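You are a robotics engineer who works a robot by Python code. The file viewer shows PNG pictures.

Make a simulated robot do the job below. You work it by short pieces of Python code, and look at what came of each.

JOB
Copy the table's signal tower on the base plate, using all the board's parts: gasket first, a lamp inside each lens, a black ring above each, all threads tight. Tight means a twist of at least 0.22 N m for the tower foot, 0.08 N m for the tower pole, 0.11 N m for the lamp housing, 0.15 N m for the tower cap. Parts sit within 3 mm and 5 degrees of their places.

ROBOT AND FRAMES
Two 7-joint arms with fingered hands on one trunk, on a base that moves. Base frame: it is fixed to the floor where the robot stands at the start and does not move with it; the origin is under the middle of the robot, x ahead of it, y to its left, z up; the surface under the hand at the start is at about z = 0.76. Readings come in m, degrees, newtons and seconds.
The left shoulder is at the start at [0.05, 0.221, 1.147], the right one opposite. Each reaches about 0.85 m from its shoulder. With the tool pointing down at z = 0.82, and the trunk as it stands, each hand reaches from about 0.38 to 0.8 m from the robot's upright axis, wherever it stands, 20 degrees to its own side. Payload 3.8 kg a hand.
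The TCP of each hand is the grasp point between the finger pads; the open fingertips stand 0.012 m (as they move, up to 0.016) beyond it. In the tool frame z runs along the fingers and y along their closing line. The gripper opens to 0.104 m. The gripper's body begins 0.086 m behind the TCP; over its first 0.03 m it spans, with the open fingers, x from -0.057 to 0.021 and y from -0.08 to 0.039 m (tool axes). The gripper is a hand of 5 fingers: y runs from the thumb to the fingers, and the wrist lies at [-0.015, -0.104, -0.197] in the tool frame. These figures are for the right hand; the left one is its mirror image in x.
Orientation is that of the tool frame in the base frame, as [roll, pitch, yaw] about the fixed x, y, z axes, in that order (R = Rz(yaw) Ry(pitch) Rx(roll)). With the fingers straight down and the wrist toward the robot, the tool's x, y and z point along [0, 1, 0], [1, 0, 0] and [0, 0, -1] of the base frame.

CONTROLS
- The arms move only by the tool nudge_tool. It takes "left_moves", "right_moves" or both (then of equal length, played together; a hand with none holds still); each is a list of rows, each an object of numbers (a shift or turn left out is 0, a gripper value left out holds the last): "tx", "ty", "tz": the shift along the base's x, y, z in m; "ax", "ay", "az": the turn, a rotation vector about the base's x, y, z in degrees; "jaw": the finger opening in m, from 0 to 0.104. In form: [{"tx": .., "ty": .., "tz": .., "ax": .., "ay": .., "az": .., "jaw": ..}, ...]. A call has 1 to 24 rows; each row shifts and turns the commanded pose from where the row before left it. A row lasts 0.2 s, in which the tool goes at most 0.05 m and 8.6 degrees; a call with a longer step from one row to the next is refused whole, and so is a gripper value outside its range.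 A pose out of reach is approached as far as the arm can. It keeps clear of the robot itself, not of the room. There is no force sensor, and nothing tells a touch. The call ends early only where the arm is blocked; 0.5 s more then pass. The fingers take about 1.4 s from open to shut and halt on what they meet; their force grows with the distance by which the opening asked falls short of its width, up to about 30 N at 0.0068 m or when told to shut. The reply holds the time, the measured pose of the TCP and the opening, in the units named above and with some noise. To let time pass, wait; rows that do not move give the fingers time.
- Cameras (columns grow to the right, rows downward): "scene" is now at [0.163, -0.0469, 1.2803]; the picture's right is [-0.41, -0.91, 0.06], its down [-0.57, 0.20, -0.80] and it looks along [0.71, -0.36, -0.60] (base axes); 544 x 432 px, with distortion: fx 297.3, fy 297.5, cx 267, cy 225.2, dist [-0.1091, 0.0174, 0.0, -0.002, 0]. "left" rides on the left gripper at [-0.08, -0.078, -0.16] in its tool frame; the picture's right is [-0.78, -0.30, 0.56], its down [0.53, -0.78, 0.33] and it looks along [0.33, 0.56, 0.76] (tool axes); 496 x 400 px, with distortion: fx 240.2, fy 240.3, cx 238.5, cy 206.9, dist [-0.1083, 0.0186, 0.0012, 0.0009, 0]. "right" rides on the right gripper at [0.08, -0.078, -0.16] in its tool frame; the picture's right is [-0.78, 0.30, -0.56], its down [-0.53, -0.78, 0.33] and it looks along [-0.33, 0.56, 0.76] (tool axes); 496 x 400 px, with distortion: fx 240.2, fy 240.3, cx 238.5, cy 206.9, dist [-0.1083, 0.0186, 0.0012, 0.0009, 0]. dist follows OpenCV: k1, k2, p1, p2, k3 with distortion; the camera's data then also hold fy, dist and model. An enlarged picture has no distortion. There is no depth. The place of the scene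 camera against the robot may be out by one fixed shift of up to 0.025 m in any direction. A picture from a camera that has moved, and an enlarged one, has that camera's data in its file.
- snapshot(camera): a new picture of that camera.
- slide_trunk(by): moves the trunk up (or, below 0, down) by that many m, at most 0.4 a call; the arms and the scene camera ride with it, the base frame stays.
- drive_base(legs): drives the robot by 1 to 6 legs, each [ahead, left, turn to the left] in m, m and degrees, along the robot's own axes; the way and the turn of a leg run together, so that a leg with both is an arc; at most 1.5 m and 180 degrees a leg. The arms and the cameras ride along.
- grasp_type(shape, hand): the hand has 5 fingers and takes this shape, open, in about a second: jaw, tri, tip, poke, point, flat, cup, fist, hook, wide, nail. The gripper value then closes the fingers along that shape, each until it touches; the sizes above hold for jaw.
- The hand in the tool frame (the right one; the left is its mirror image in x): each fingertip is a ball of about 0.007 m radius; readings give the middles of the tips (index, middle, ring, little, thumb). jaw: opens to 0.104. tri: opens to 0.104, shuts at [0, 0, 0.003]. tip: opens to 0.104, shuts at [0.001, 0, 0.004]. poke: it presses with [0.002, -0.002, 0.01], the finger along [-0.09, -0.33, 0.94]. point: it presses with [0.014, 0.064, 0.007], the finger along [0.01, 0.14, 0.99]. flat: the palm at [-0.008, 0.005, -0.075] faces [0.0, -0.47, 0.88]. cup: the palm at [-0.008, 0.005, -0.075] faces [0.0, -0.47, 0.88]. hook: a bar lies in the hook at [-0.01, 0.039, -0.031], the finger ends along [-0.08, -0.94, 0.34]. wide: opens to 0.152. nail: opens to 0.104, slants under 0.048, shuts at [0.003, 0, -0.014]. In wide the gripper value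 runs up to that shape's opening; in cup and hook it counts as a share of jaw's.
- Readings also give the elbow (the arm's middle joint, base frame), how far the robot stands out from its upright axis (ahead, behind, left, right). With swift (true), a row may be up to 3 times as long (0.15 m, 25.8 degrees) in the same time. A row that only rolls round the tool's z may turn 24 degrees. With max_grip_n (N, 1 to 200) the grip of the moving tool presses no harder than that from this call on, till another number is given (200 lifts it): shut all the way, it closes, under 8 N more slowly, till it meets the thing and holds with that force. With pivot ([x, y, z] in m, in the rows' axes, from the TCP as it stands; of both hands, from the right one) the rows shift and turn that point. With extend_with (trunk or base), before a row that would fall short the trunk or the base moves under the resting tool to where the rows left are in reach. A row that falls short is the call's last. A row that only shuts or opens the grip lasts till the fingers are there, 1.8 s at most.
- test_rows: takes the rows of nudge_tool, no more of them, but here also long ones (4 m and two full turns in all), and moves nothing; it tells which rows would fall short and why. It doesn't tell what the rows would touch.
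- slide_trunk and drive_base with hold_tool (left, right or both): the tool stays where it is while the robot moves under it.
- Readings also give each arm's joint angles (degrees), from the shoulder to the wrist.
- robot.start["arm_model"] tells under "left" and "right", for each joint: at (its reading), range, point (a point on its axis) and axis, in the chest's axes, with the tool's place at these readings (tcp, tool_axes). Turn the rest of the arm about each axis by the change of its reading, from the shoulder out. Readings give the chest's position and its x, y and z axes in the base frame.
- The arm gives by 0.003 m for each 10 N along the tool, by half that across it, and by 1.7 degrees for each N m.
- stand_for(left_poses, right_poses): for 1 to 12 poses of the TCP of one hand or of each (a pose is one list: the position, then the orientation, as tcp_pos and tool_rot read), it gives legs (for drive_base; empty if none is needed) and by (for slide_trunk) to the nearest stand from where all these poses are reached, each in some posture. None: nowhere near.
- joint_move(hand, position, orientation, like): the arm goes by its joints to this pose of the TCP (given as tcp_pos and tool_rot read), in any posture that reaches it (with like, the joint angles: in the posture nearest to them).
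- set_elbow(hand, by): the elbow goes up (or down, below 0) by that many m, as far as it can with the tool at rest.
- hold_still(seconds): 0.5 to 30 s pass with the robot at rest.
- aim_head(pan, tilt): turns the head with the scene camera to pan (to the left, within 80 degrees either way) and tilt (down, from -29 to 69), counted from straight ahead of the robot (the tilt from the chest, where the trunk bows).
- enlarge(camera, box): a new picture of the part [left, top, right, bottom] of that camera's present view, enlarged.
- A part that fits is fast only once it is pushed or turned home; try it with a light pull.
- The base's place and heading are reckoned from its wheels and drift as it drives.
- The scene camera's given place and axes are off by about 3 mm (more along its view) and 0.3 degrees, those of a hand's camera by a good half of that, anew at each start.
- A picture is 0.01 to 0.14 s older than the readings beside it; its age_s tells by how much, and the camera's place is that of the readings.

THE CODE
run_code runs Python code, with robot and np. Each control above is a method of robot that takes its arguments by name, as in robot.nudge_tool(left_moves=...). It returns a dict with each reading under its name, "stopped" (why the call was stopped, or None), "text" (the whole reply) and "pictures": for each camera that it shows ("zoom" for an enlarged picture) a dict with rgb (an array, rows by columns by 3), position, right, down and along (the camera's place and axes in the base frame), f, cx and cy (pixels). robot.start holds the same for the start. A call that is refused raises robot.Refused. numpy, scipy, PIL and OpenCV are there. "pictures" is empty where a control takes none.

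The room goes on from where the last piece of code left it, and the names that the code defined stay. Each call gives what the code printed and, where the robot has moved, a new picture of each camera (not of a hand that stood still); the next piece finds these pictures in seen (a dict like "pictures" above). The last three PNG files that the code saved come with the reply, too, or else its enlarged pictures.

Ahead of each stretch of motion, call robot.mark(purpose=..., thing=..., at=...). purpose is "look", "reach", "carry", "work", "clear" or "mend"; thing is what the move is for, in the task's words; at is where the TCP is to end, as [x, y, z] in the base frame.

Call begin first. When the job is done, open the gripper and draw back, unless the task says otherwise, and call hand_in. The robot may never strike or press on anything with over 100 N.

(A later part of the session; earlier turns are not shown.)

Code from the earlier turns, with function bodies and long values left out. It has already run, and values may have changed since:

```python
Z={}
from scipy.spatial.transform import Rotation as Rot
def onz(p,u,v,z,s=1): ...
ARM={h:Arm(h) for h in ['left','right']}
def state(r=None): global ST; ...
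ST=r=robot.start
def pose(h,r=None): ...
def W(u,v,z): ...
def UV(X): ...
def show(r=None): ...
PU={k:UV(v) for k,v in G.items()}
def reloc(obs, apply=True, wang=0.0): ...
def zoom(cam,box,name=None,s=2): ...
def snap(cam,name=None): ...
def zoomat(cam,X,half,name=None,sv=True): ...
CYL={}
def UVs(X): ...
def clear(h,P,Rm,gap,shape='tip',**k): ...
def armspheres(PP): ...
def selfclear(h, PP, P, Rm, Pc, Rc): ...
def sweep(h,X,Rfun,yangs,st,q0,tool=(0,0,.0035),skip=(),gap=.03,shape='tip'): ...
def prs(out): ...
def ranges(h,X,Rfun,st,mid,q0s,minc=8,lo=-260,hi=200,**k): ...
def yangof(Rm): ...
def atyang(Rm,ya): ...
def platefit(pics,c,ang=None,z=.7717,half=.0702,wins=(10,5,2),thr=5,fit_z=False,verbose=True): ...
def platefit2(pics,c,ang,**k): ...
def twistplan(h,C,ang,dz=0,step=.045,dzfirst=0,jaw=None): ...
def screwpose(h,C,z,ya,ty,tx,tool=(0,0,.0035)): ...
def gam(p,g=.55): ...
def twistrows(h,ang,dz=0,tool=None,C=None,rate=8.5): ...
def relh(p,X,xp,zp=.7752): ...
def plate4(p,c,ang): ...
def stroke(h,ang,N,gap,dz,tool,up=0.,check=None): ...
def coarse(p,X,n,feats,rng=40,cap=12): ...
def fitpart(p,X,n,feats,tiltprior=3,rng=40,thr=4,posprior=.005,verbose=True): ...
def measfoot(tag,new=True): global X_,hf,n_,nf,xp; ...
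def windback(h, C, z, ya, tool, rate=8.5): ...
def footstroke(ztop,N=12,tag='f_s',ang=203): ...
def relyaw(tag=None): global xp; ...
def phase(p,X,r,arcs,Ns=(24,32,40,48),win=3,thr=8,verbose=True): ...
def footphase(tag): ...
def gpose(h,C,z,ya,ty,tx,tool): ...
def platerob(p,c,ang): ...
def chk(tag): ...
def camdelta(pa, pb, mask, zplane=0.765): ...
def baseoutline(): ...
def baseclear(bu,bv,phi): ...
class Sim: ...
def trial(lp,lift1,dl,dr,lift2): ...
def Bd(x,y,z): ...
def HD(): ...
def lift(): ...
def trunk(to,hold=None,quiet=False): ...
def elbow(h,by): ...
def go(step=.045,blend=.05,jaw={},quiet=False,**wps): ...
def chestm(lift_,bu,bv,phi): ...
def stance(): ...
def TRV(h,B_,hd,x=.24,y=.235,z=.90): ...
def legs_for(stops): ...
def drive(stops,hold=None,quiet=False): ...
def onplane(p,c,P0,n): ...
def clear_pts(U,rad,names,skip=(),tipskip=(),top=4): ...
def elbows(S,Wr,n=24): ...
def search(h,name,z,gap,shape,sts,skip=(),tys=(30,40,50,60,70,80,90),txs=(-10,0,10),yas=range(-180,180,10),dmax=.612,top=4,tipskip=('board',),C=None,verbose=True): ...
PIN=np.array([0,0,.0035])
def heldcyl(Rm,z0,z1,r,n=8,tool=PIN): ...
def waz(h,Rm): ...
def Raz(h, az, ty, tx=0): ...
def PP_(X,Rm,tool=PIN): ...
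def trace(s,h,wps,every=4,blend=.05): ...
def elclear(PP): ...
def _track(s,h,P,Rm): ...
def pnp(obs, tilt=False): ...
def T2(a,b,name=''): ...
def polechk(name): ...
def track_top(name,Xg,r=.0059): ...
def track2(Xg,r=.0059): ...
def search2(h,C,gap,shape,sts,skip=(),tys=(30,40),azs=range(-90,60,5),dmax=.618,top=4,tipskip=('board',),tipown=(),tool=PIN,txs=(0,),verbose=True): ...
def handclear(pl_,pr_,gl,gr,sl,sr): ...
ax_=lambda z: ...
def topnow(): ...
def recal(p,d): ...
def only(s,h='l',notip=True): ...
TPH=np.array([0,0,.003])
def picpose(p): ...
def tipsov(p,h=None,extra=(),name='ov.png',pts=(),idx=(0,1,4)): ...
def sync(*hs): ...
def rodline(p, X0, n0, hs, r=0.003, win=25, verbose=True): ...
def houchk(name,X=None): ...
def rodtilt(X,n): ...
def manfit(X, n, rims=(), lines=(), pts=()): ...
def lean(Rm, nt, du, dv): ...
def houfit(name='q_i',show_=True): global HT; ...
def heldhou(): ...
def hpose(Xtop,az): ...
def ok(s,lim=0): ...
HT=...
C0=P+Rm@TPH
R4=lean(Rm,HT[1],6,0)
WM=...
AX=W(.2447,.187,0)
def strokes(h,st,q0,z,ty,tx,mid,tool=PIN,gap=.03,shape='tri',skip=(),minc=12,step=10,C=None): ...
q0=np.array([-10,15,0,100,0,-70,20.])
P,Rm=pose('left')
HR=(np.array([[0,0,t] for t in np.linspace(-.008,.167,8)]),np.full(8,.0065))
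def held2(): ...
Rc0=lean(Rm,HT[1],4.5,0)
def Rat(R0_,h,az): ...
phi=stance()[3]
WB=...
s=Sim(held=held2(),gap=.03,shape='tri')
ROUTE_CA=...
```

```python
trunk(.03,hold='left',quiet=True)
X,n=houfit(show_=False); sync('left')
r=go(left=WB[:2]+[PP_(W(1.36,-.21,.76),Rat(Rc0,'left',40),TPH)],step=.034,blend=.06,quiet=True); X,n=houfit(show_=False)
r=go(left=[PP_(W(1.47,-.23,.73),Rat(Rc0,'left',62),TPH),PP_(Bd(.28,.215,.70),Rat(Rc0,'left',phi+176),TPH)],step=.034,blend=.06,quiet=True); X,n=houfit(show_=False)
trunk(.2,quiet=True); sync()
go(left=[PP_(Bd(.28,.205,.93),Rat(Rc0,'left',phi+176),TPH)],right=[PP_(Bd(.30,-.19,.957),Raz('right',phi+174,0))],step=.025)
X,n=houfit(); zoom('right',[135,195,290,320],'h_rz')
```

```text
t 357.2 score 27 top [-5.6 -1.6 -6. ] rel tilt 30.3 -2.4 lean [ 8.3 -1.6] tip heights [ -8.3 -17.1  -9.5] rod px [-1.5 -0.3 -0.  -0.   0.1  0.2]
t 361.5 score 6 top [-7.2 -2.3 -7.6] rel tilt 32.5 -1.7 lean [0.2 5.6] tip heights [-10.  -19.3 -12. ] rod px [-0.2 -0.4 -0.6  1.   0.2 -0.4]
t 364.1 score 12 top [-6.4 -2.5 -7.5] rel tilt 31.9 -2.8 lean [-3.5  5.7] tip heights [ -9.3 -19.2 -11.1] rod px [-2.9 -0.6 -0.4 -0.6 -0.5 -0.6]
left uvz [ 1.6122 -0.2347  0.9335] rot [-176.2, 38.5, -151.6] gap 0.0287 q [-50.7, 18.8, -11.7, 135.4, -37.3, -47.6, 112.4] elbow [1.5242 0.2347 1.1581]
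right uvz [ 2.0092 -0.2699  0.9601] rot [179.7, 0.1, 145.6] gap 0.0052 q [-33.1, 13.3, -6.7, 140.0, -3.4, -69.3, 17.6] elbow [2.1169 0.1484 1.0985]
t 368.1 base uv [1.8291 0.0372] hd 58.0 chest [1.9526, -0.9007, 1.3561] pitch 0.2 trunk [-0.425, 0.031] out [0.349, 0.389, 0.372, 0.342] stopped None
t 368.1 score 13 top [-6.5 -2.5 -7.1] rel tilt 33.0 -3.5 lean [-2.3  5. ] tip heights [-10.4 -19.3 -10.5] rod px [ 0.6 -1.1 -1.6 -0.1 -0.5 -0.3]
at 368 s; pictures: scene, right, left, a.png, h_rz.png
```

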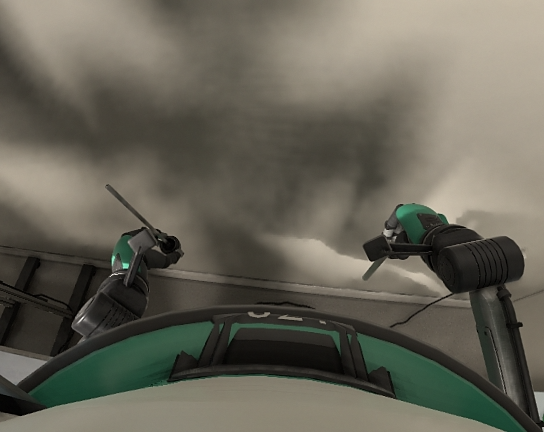

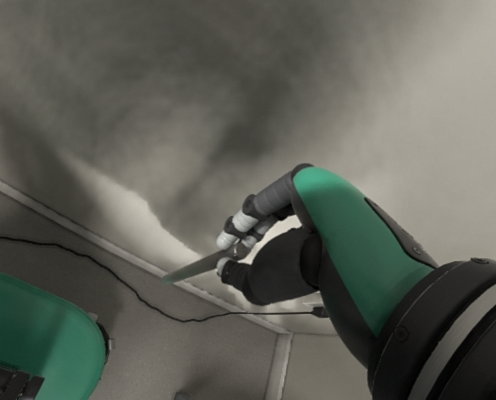

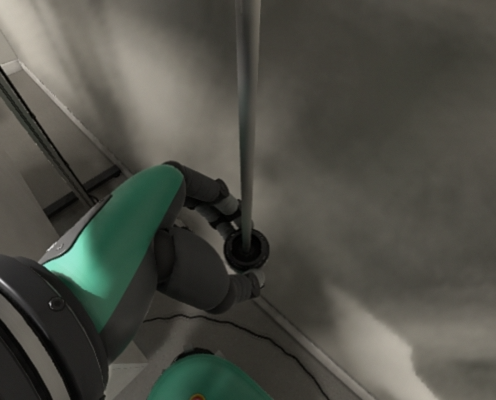

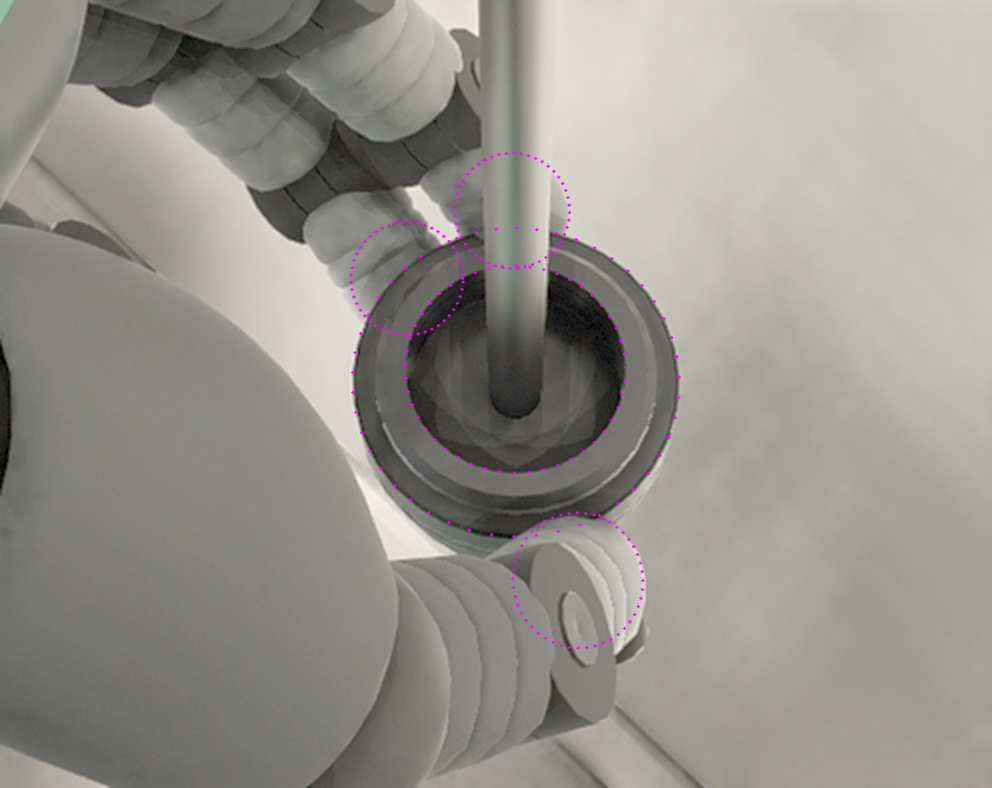

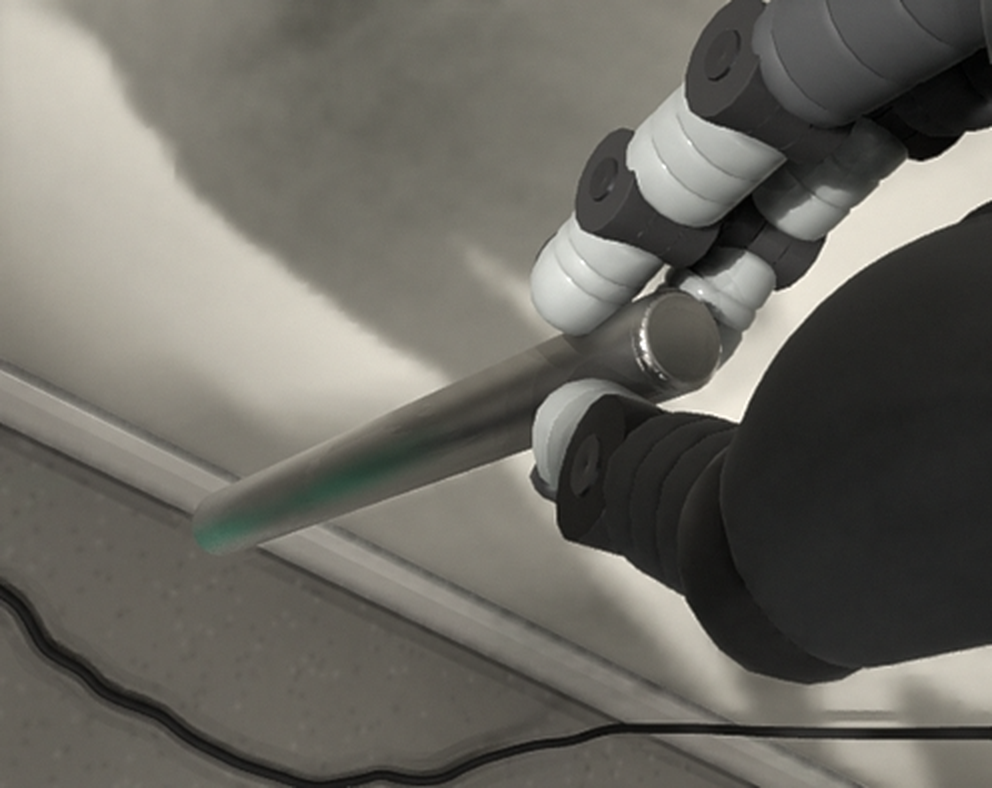

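```python
def simroute(route,held,**k):
    s=Sim(held=held,gap=.03,shape='tri',**k); m=1e9
    for i,w in enumerate(route):
        ph=s.st[3]+(w[2]-s.st[3]+180)%360-180; s.drive('d%d'%i,w[0],w[1],ph); L=sorted([(v[0],k_[0],k_[1],v[1]) for k_,v in s.worst.items() if k_[0]!='self'])[:3]; print(w,L); m=min(m,L[0][0]); s.worst={}
    return m
ROUTE_CA=[(1.91,.32,-92),(1.96,1.20,-100),(1.50,1.52,-180),(.02,1.50,-180),(-.335,1.15,-90),(-.335,.47,-90),(-.385,.22,-48),(-.34,0.0,-22)]
m=simroute(ROUTE_CA,held2())
robot.mark(purpose='carry',thing='tower pole and lamp housing',at=W(.2447,.187,.98).tolist())
if m>20:
    drive(ROUTE_CA[:3]); X,n=houfit(); zoom('right',[135,195,290,320],'h_rz')
```

```text
(1.91, 0.32, -92) [(49.7, 'cab', '', 'base'), (75.9, 'screen', 'l', 'shoulder'), (83.0, 'audio', 'r', 'elbow')]
(1.96, 1.2, -100) [(0.3, 'audio2', 'r', 'elbow'), (17.6, 'dash', 'l', 'elbow'), (72.0, 'audio', 'r', 'elbow')]
(1.5, 1.52, -180) [(25.3, 'audio2', 'r', 'elbow'), (37.8, 'table', 'r', 'held'), (89.5, 'cab', '', 'base')]
(0.02, 1.5, -180) [(254.0, 'cab', '', 'base'), (272.9, 'turn', 'r', 'elbow'), (297.2, 'vise', 'l', 'index')]
(-0.335, 1.15, -90) [(50.7, 'bench', 'l', 'middle'), (61.7, 'cab', '', 'base'), (76.2, 'bench', '', 'base')]
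(-0.335, 0.47, -90) [(37.0, 'cab', '', 'base'), (88.5, 'bench', 'l', 'little'), (109.1, 'turn', 'r', 'elbow')]
(-0.385, 0.22, -48) [(39.8, 'cab', '', 'base'), (45.5, 'table', 'r', 'held'), (56.2, 'benchtop', 'l', 'elbow')]
(-0.34, 0.0, -22) [(26.2, 'table', 'r', 'held'), (57.2, 'screen', 'l', 'cam'), (59.5, 'cab', '', 'base')]
at 368 s; pictures: none, as the robot has not moved
```

```python
ROUTE_CA=[(1.93,.32,-91),(1.95,1.02,-92),(1.83,1.38,-125),(1.48,1.52,-180),(.02,1.50,-180),(-.335,1.15,-90),(-.335,.47,-90),(-.385,.22,-48),(-.34,0.0,-22)]
m=simroute(ROUTE_CA[:5],held2())
if m>20:
    drive(ROUTE_CA[:4]); X,n=houfit(); zoom('right',[135,195,290,320],'h_rz')
```

```text
(1.93, 0.32, -91) [(51.7, 'cab', '', 'base'), (65.0, 'audio', 'r', 'elbow'), (74.3, 'screen', 'l', 'shoulder')]
(1.95, 1.02, -92) [(34.4, 'dash', 'l', 'elbow'), (56.3, 'audio', 'r', 'elbow'), (58.9, 'audio2', 'r', 'elbow')]
(1.83, 1.38, -125) [(60.3, 'audio2', 'r', 'elbow'), (94.5, 'cab', '', 'base'), (146.2, 'dash', 'l', 'index')]
(1.48, 1.52, -180) [(124.3, 'table', 'r', 'held'), (155.5, 'cab', '', 'base'), (161.9, 'audio2', 'r', 'elbow')]
(0.02, 1.5, -180) [(254.0, 'cab', '', 'base'), (272.9, 'turn', 'r', 'elbow'), (297.2, 'vise', 'l', 'index')]
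stance [  0.2     1.487   1.508 177.865] t 379.2 None
t 379.2 score 3 top [-7.1 -2.1 -7.2] rel tilt 34.3 -1.7 lean [2.7 3.2] tip heights [ -9.4 -17.1 -11.4] rod px [1.5 1.  2.2 3.  3.6 6.2]
at 379 s; pictures: scene, right, left, a.png, h_rz.png
```

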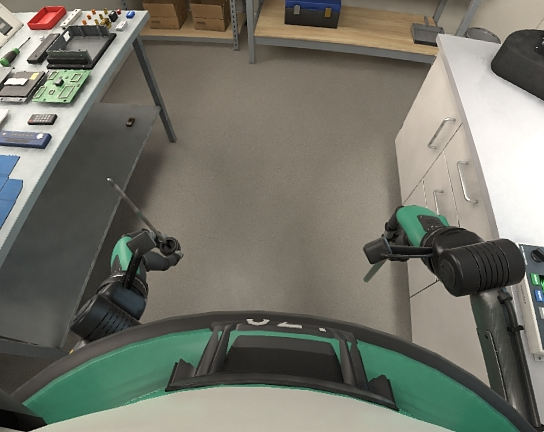

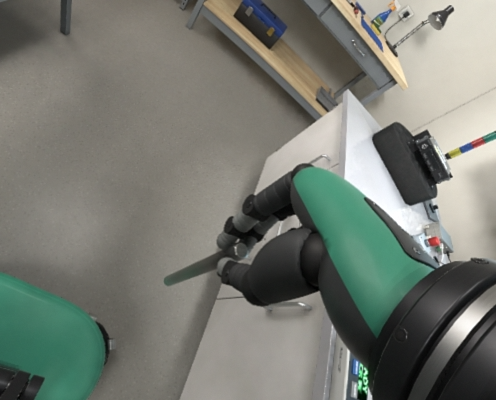

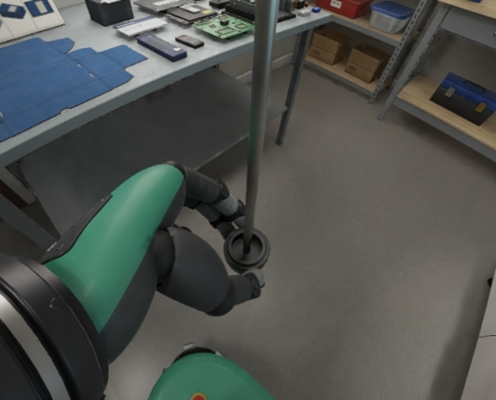

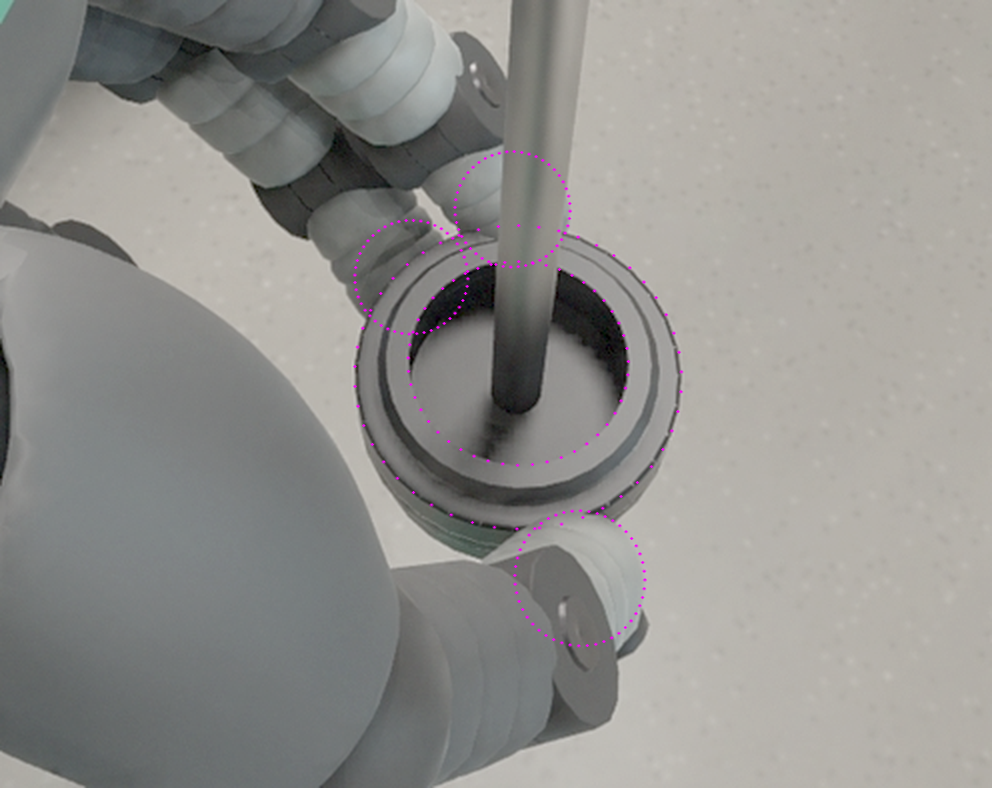

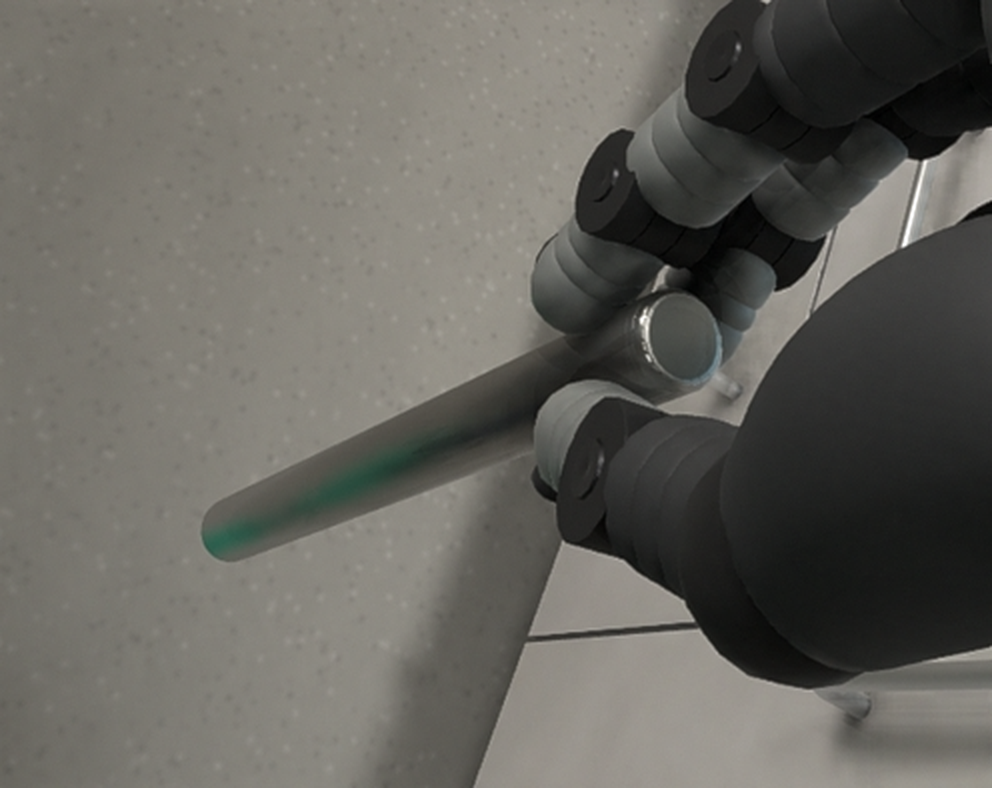

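```python
sync('left'); P,Rm=pose('left')
go(left=[PP_(P+Rm@TPH,Rm@Rot.from_euler('y',-5,degrees=True).as_matrix(),TPH)],step=.02,quiet=True)
print('up in tool',pose('left')[1].T@[0,0,1.])
drive([(.02,1.50,-180),(-.335,1.17,-90)]); X,n=houfit(); zoom('right',[135,195,290,320],'h_rz'); snap('scene','s10')
```

```text
up in tool [-0.6833 -0.0535 -0.7282]
stance [  0.2    -0.367   1.213 -90.835] t 394.4 None
t 394.4 score 11 top [-6.8 -2.3 -7.3] rel tilt 31.4 -3.1 lean [-5.9 10. ] tip heights [ -9.7 -18.7 -10.9] rod px [-1.9 -0.5 -0.3 -0.1  0.5  0.8]
at 394 s; pictures: scene, right, left, a.png, h_rz.png, s10.png
```

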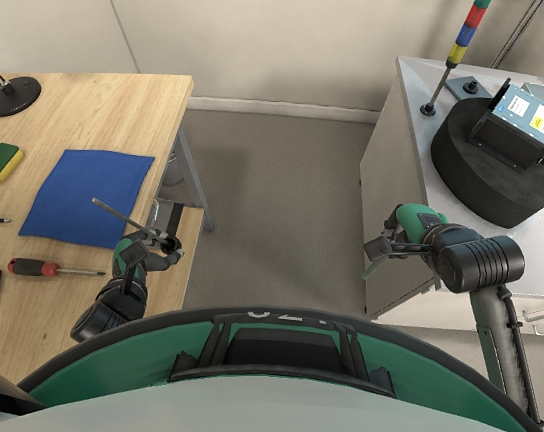

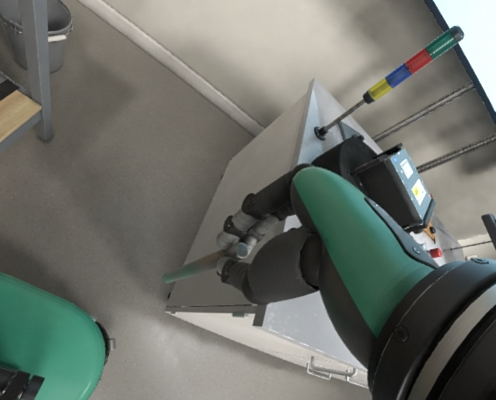

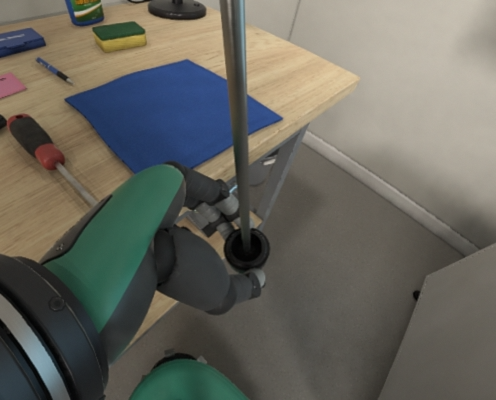

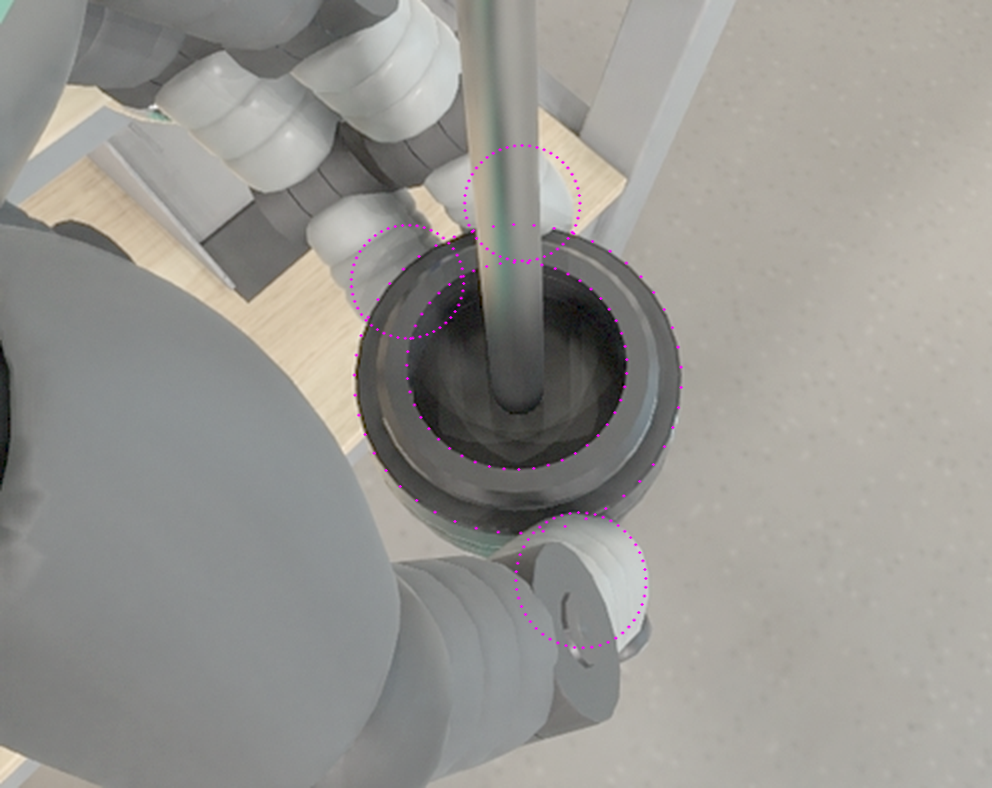

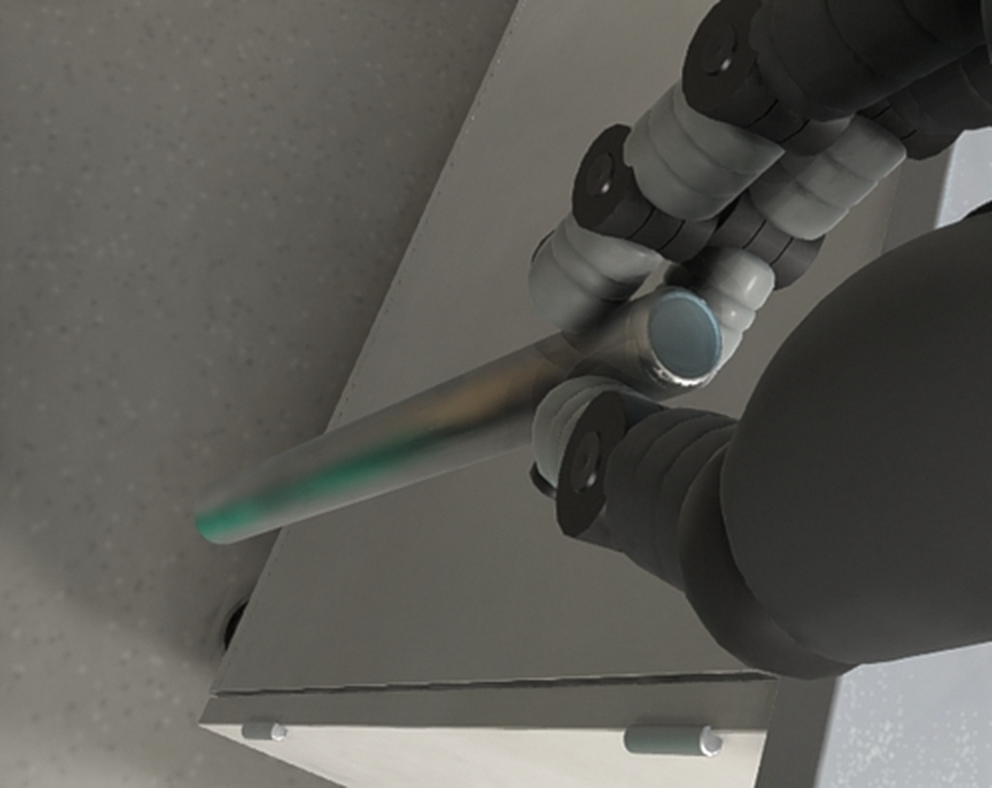

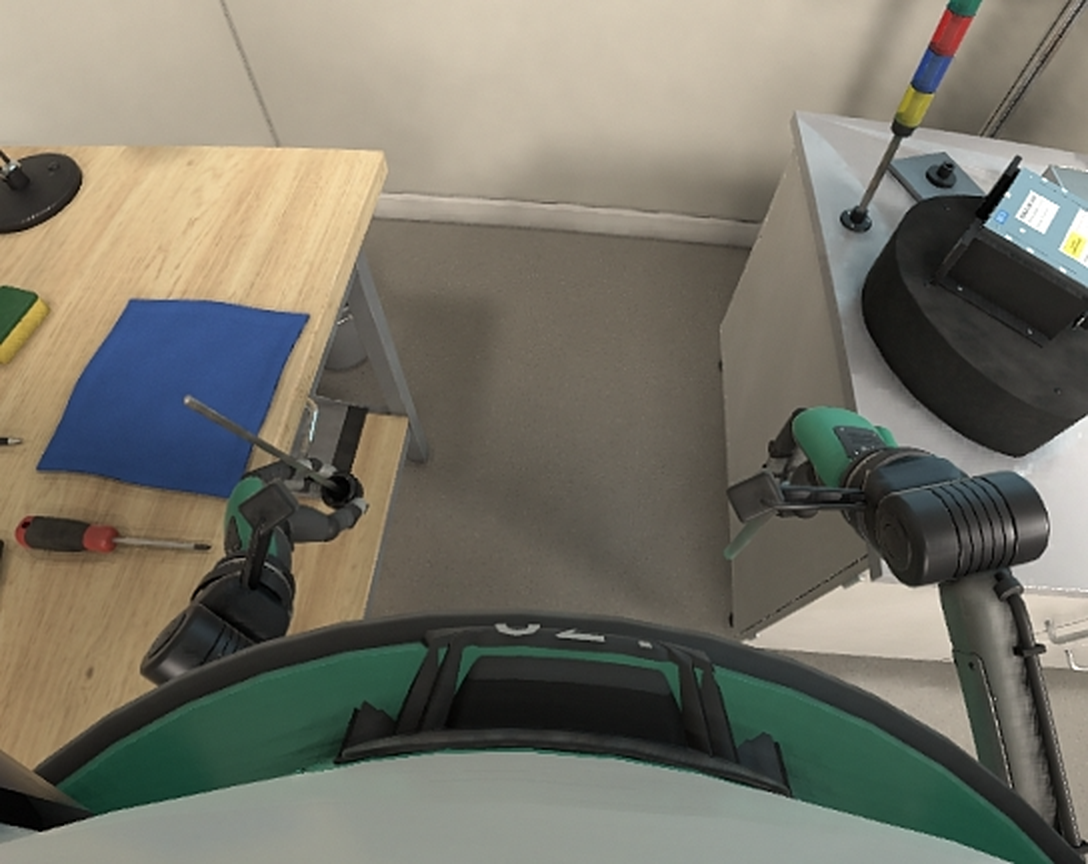

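```python
Z['r10']=snap('right')
PU['tcorner2']=np.array([0,.94,.76]); PU['boss']=np.array([.2447,.187,.808])
obs=[('s10',797,113,'tcorner'),('s10',881,575,'tcorner2'),('s10',856,218,'model'),('s10',947,166,'boss'),('r10',629,158,'tcorner'),('r10',526,651,'tcorner2')]
for o in obs: print(o[3],UV(onz(Z[o[0]],o[1],o[2],PU[o[3]][2],2)))
reloc(obs); print(stance())
print('bench corner',UV(onz(Z['s10'],384,152,.885,2)),UV(onz(Z['s10'],300,400,.885,2)))
ROUTE=[(-.335,.47,-90),(-.385,.22,-48),(-.345,0.0,-22)]
m=simroute(ROUTE,held2())
```

```text
tcorner [ 0.0387 -0.023   0.76  ]
tcorner2 [0.0247 0.9105 0.76  ]
model [0.0963 0.2854 0.765 ]
boss [0.272  0.1658 0.808 ]
tcorner [ 0.0415 -0.0198  0.76  ]
tcorner2 [0.0313 0.9119 0.76  ]
base uv [-0.3673  1.2127] -> [-0.3905  1.2467] dang -0.74 res mm [3.1 2.3 4.8 6.9 5.4 3.5]
(0.2, np.float64(-0.3905446143765961), np.float64(1.246717701396197), np.float64(-91.57105928042617))
bench corner [-0.7056  0.4124  0.885 ] [-0.6937  0.8502  0.885 ]
(-0.335, 0.47, -90) [(34.4, 'bench', '', 'base'), (37.0, 'cab', '', 'base'), (42.2, 'bench', 'l', 'little')]
(-0.385, 0.22, -48) [(39.8, 'cab', '', 'base'), (45.4, 'table', 'r', 'held'), (58.8, 'benchtop', 'l', 'elbow')]
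(-0.345, 0.0, -22) [(26.6, 'table', 'r', 'held'), (60.1, 'bench', '', 'base'), (63.1, 'cab', '', 'base')]
at 394 s; pictures: none, as the robot has not moved
```

```python
ROUTE=[(-.348,.47,-90),(-.39,.22,-48)]
m=simroute(ROUTE,held2())
drive(ROUTE); state(robot.aim_head(pan=-35,tilt=45)); snap('scene','s11'); X,n=houfit(show_=False); snap('right','r11')
```

```text
(-0.348, 0.47, -90) [(33.9, 'bench', '', 'base'), (41.9, 'bench', 'l', 'little'), (50.0, 'cab', '', 'base')]
(-0.39, 0.22, -48) [(49.4, 'table', 'r', 'held'), (51.6, 'benchtop', 'l', 'elbow'), (52.1, 'cab', '', 'base')]
stance [  0.2    -0.397   0.198 -49.071] t 402.5 None
t 404.0 score 42 top [-6.6 -2.4 -7.4] rel tilt 29.8 -3.4 lean [-12.5   4.4] tip heights [-10.1 -18.6 -10.7] rod px [-0.8 -0.4 -0.2  0.1  0.3  0.3]
at 404 s; pictures: scene, right, left, s11.png, r11.png
```

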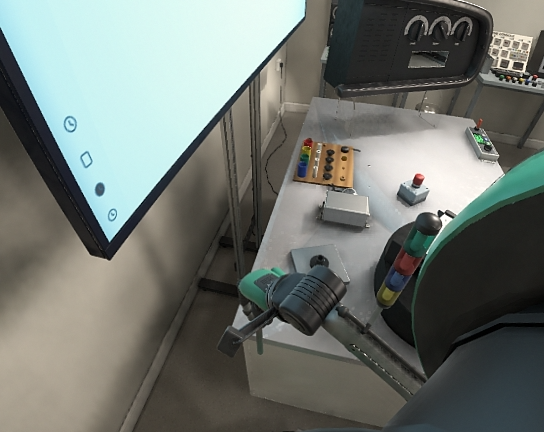

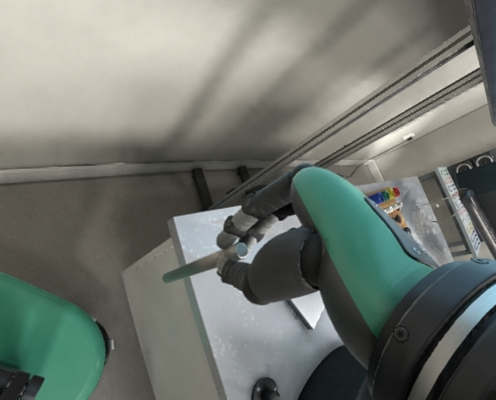

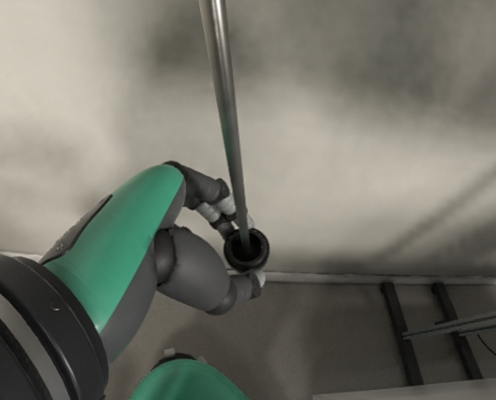

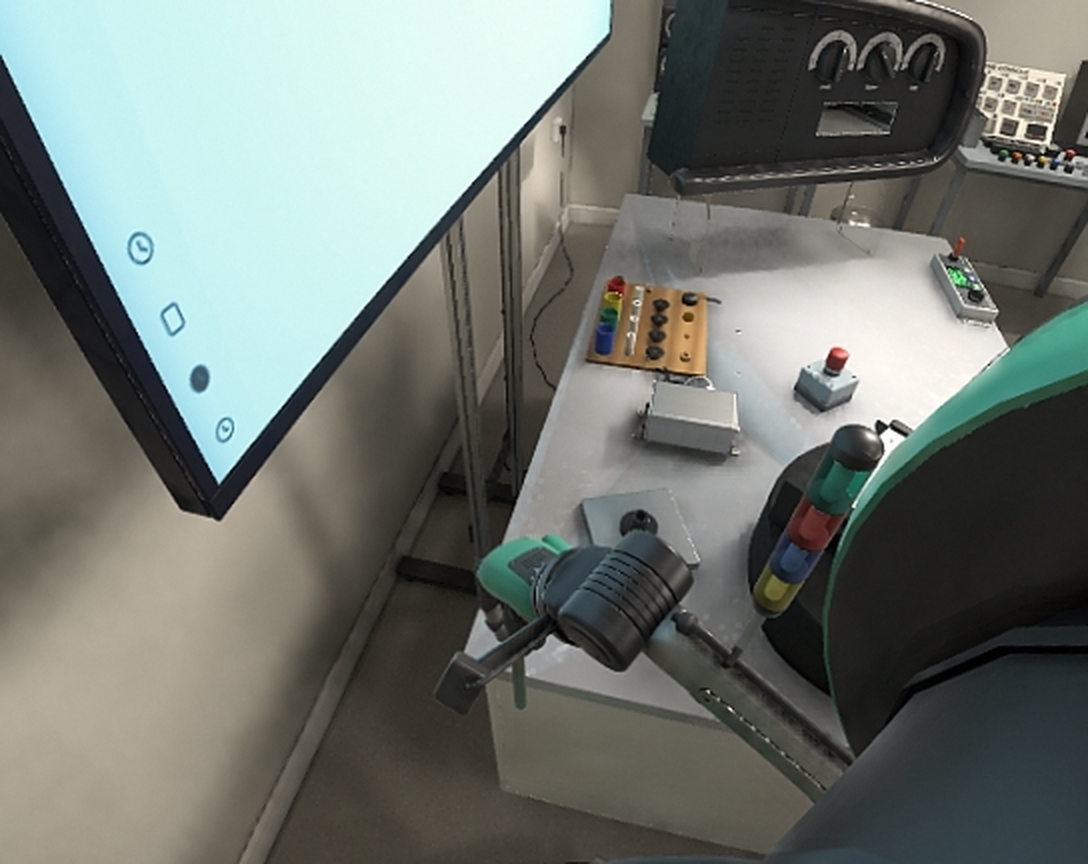

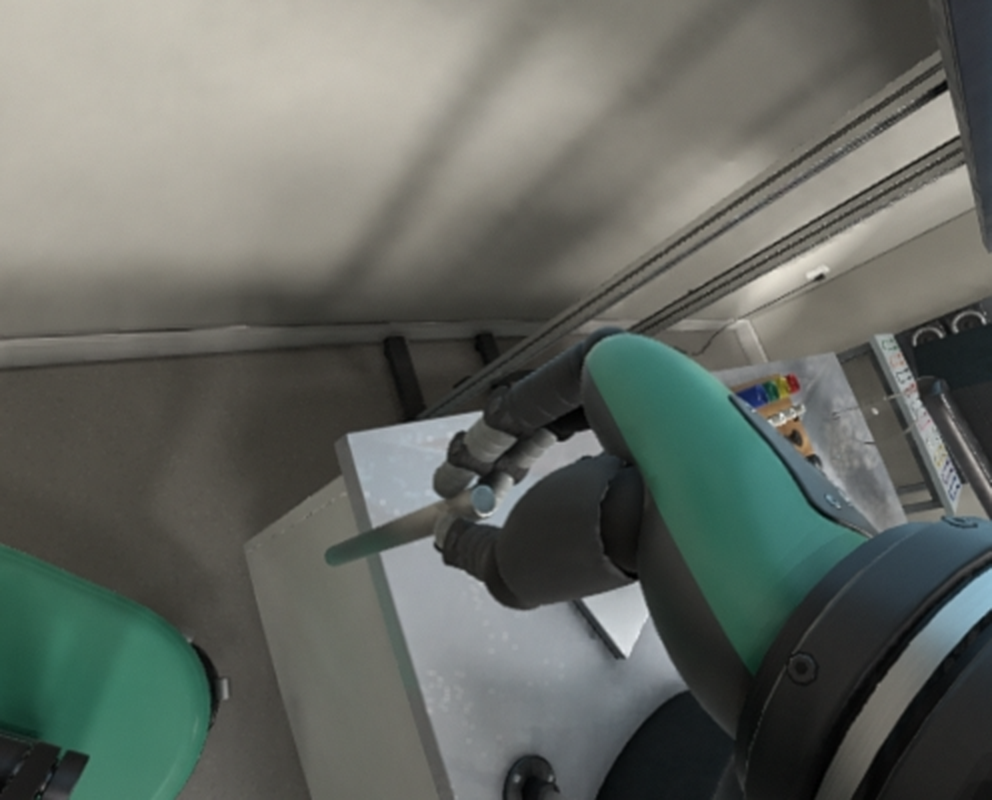

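```python
PU['fcorner']=np.array([1.495,0,.76])
obs=[('r11',347,434,'tcorner'),('s11',627,195,'fcorner'),('s11',641,518,'boss'),('s11',581,500,'pc1'),('s11',666,489,'pc2'),('r11',835,353,'fcorner')]
for o in obs: print(o[3],UV(onz(Z[o[0]],o[1],o[2],PU[o[3]][2],2)))
reloc(obs); print(stance()); print('screen corner',UV(onz(Z['s11'],220,520,1.172,2)))
m=simroute([(-.34,0.0,-23)],held2())
if m>20:
    drive([(-.34,0.0,-23)]); state(robot.aim_head(pan=-38,tilt=45)); snap('scene','s12'); snap('right','r12'); show()
```

```text
tcorner [-0.0037  0.009   0.76  ]
fcorner [1.495  0.0014 0.76  ]
boss [0.2363 0.1883 0.808 ]
pc1 [0.2777 0.0966 0.7724]
pc2 [0.3304 0.2196 0.7737]
fcorner [1.5194 0.0123 0.76  ]
base uv [-0.3974  0.1986] -> [-0.3936  0.1978] dang -0.19 res mm [6.7 5.4 3.9 1.3 5.5 8.8]
(0.2, np.float64(-0.39355830484404003), np.float64(0.19778138414535584), np.float64(-49.259482259549316))
screen corner [-0.1283 -0.0768  1.172 ]
(-0.34, 0.0, -23) [(26.6, 'table', 'r', 'held'), (62.5, 'cab', '', 'base'), (63.4, 'wall', 'l', 'middle')]
stance [  0.2    -0.338  -0.001 -23.659] t 406.2 None
left uvz [-0.1656 -0.3012  0.9328] rot [-175.8, 43.1, 139.5] gap 0.0292 q [-53.0, 17.5, -10.0, 133.9, -40.6, -40.1, 117.3] elbow [-0.6396 -0.1999  1.1625]
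right uvz [0.0143 0.0542 0.9606] rot [179.8, 0.1, 76.8] gap 0.0062 q [-33.0, 13.3, -6.7, 140.0, -3.4, -69.4, 17.6] elbow [-0.3339  0.3097  1.1007]
t 407.2 base uv [-0.3381 -0.0009] hd -11.3 chest [0.2163, 0.3777, 1.3556] pitch 0.2 trunk [-0.425, 0.031] out [0.349, 0.364, 0.366, 0.36] stopped None
at 407 s; pictures: scene, right, left, s12.png, r12.png
```

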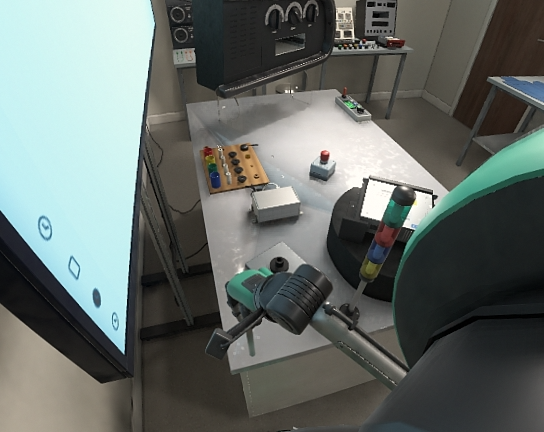

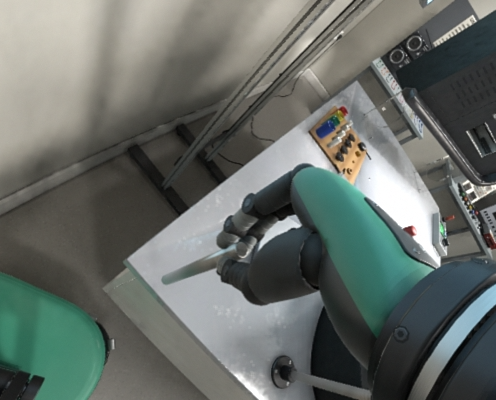

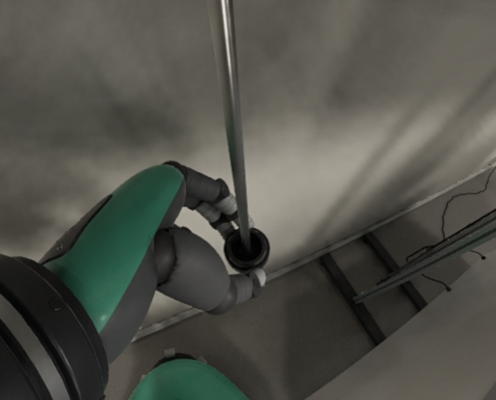

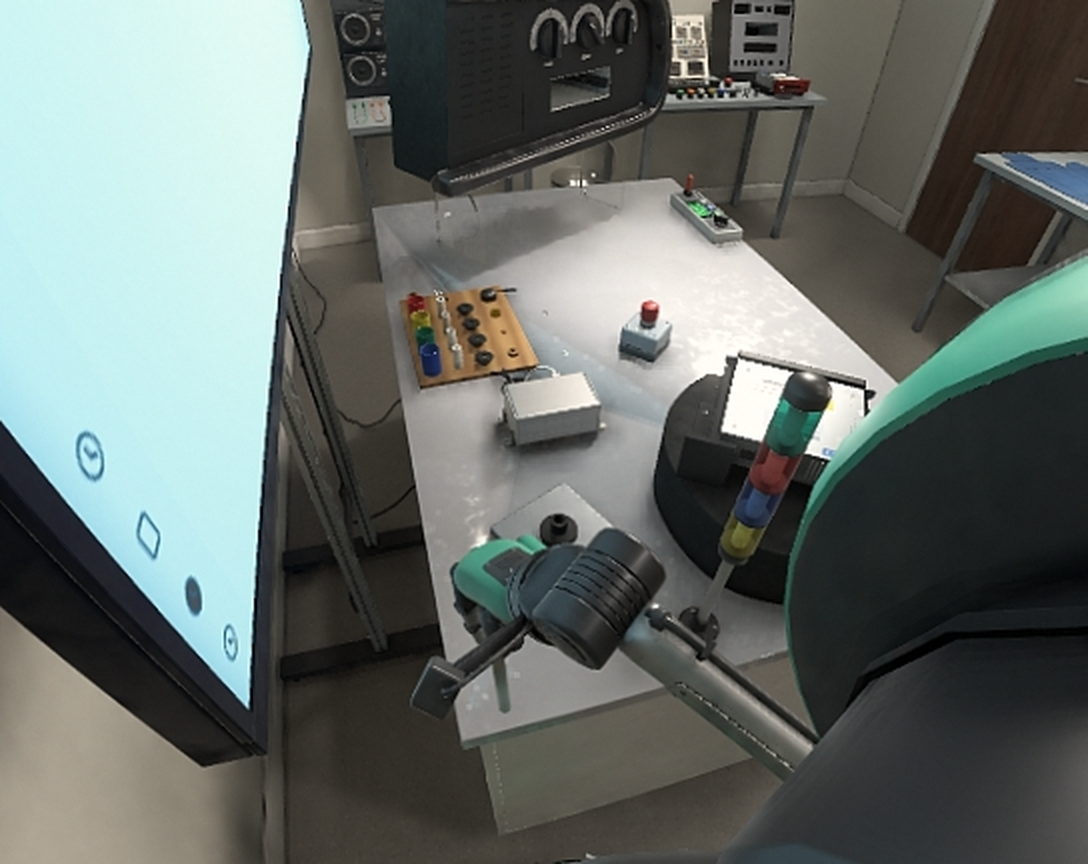

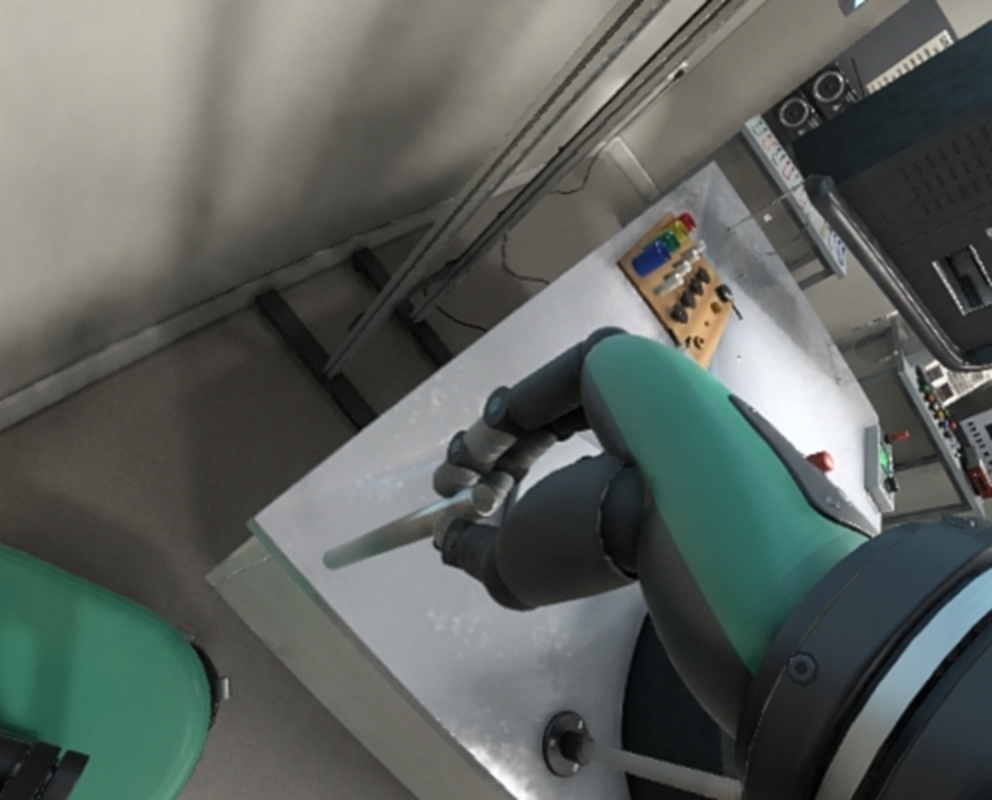

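```python
sync(); 
zoomat('scene',W(.2447,.187,.80),.06,'u_a'); zoom('right',[150,225,262,315],'u_b'); zoom('scene',[215,295,290,365],'u_c')
```

```text
at 407 s; pictures: u_a.png, u_b.png, u_c.png
```

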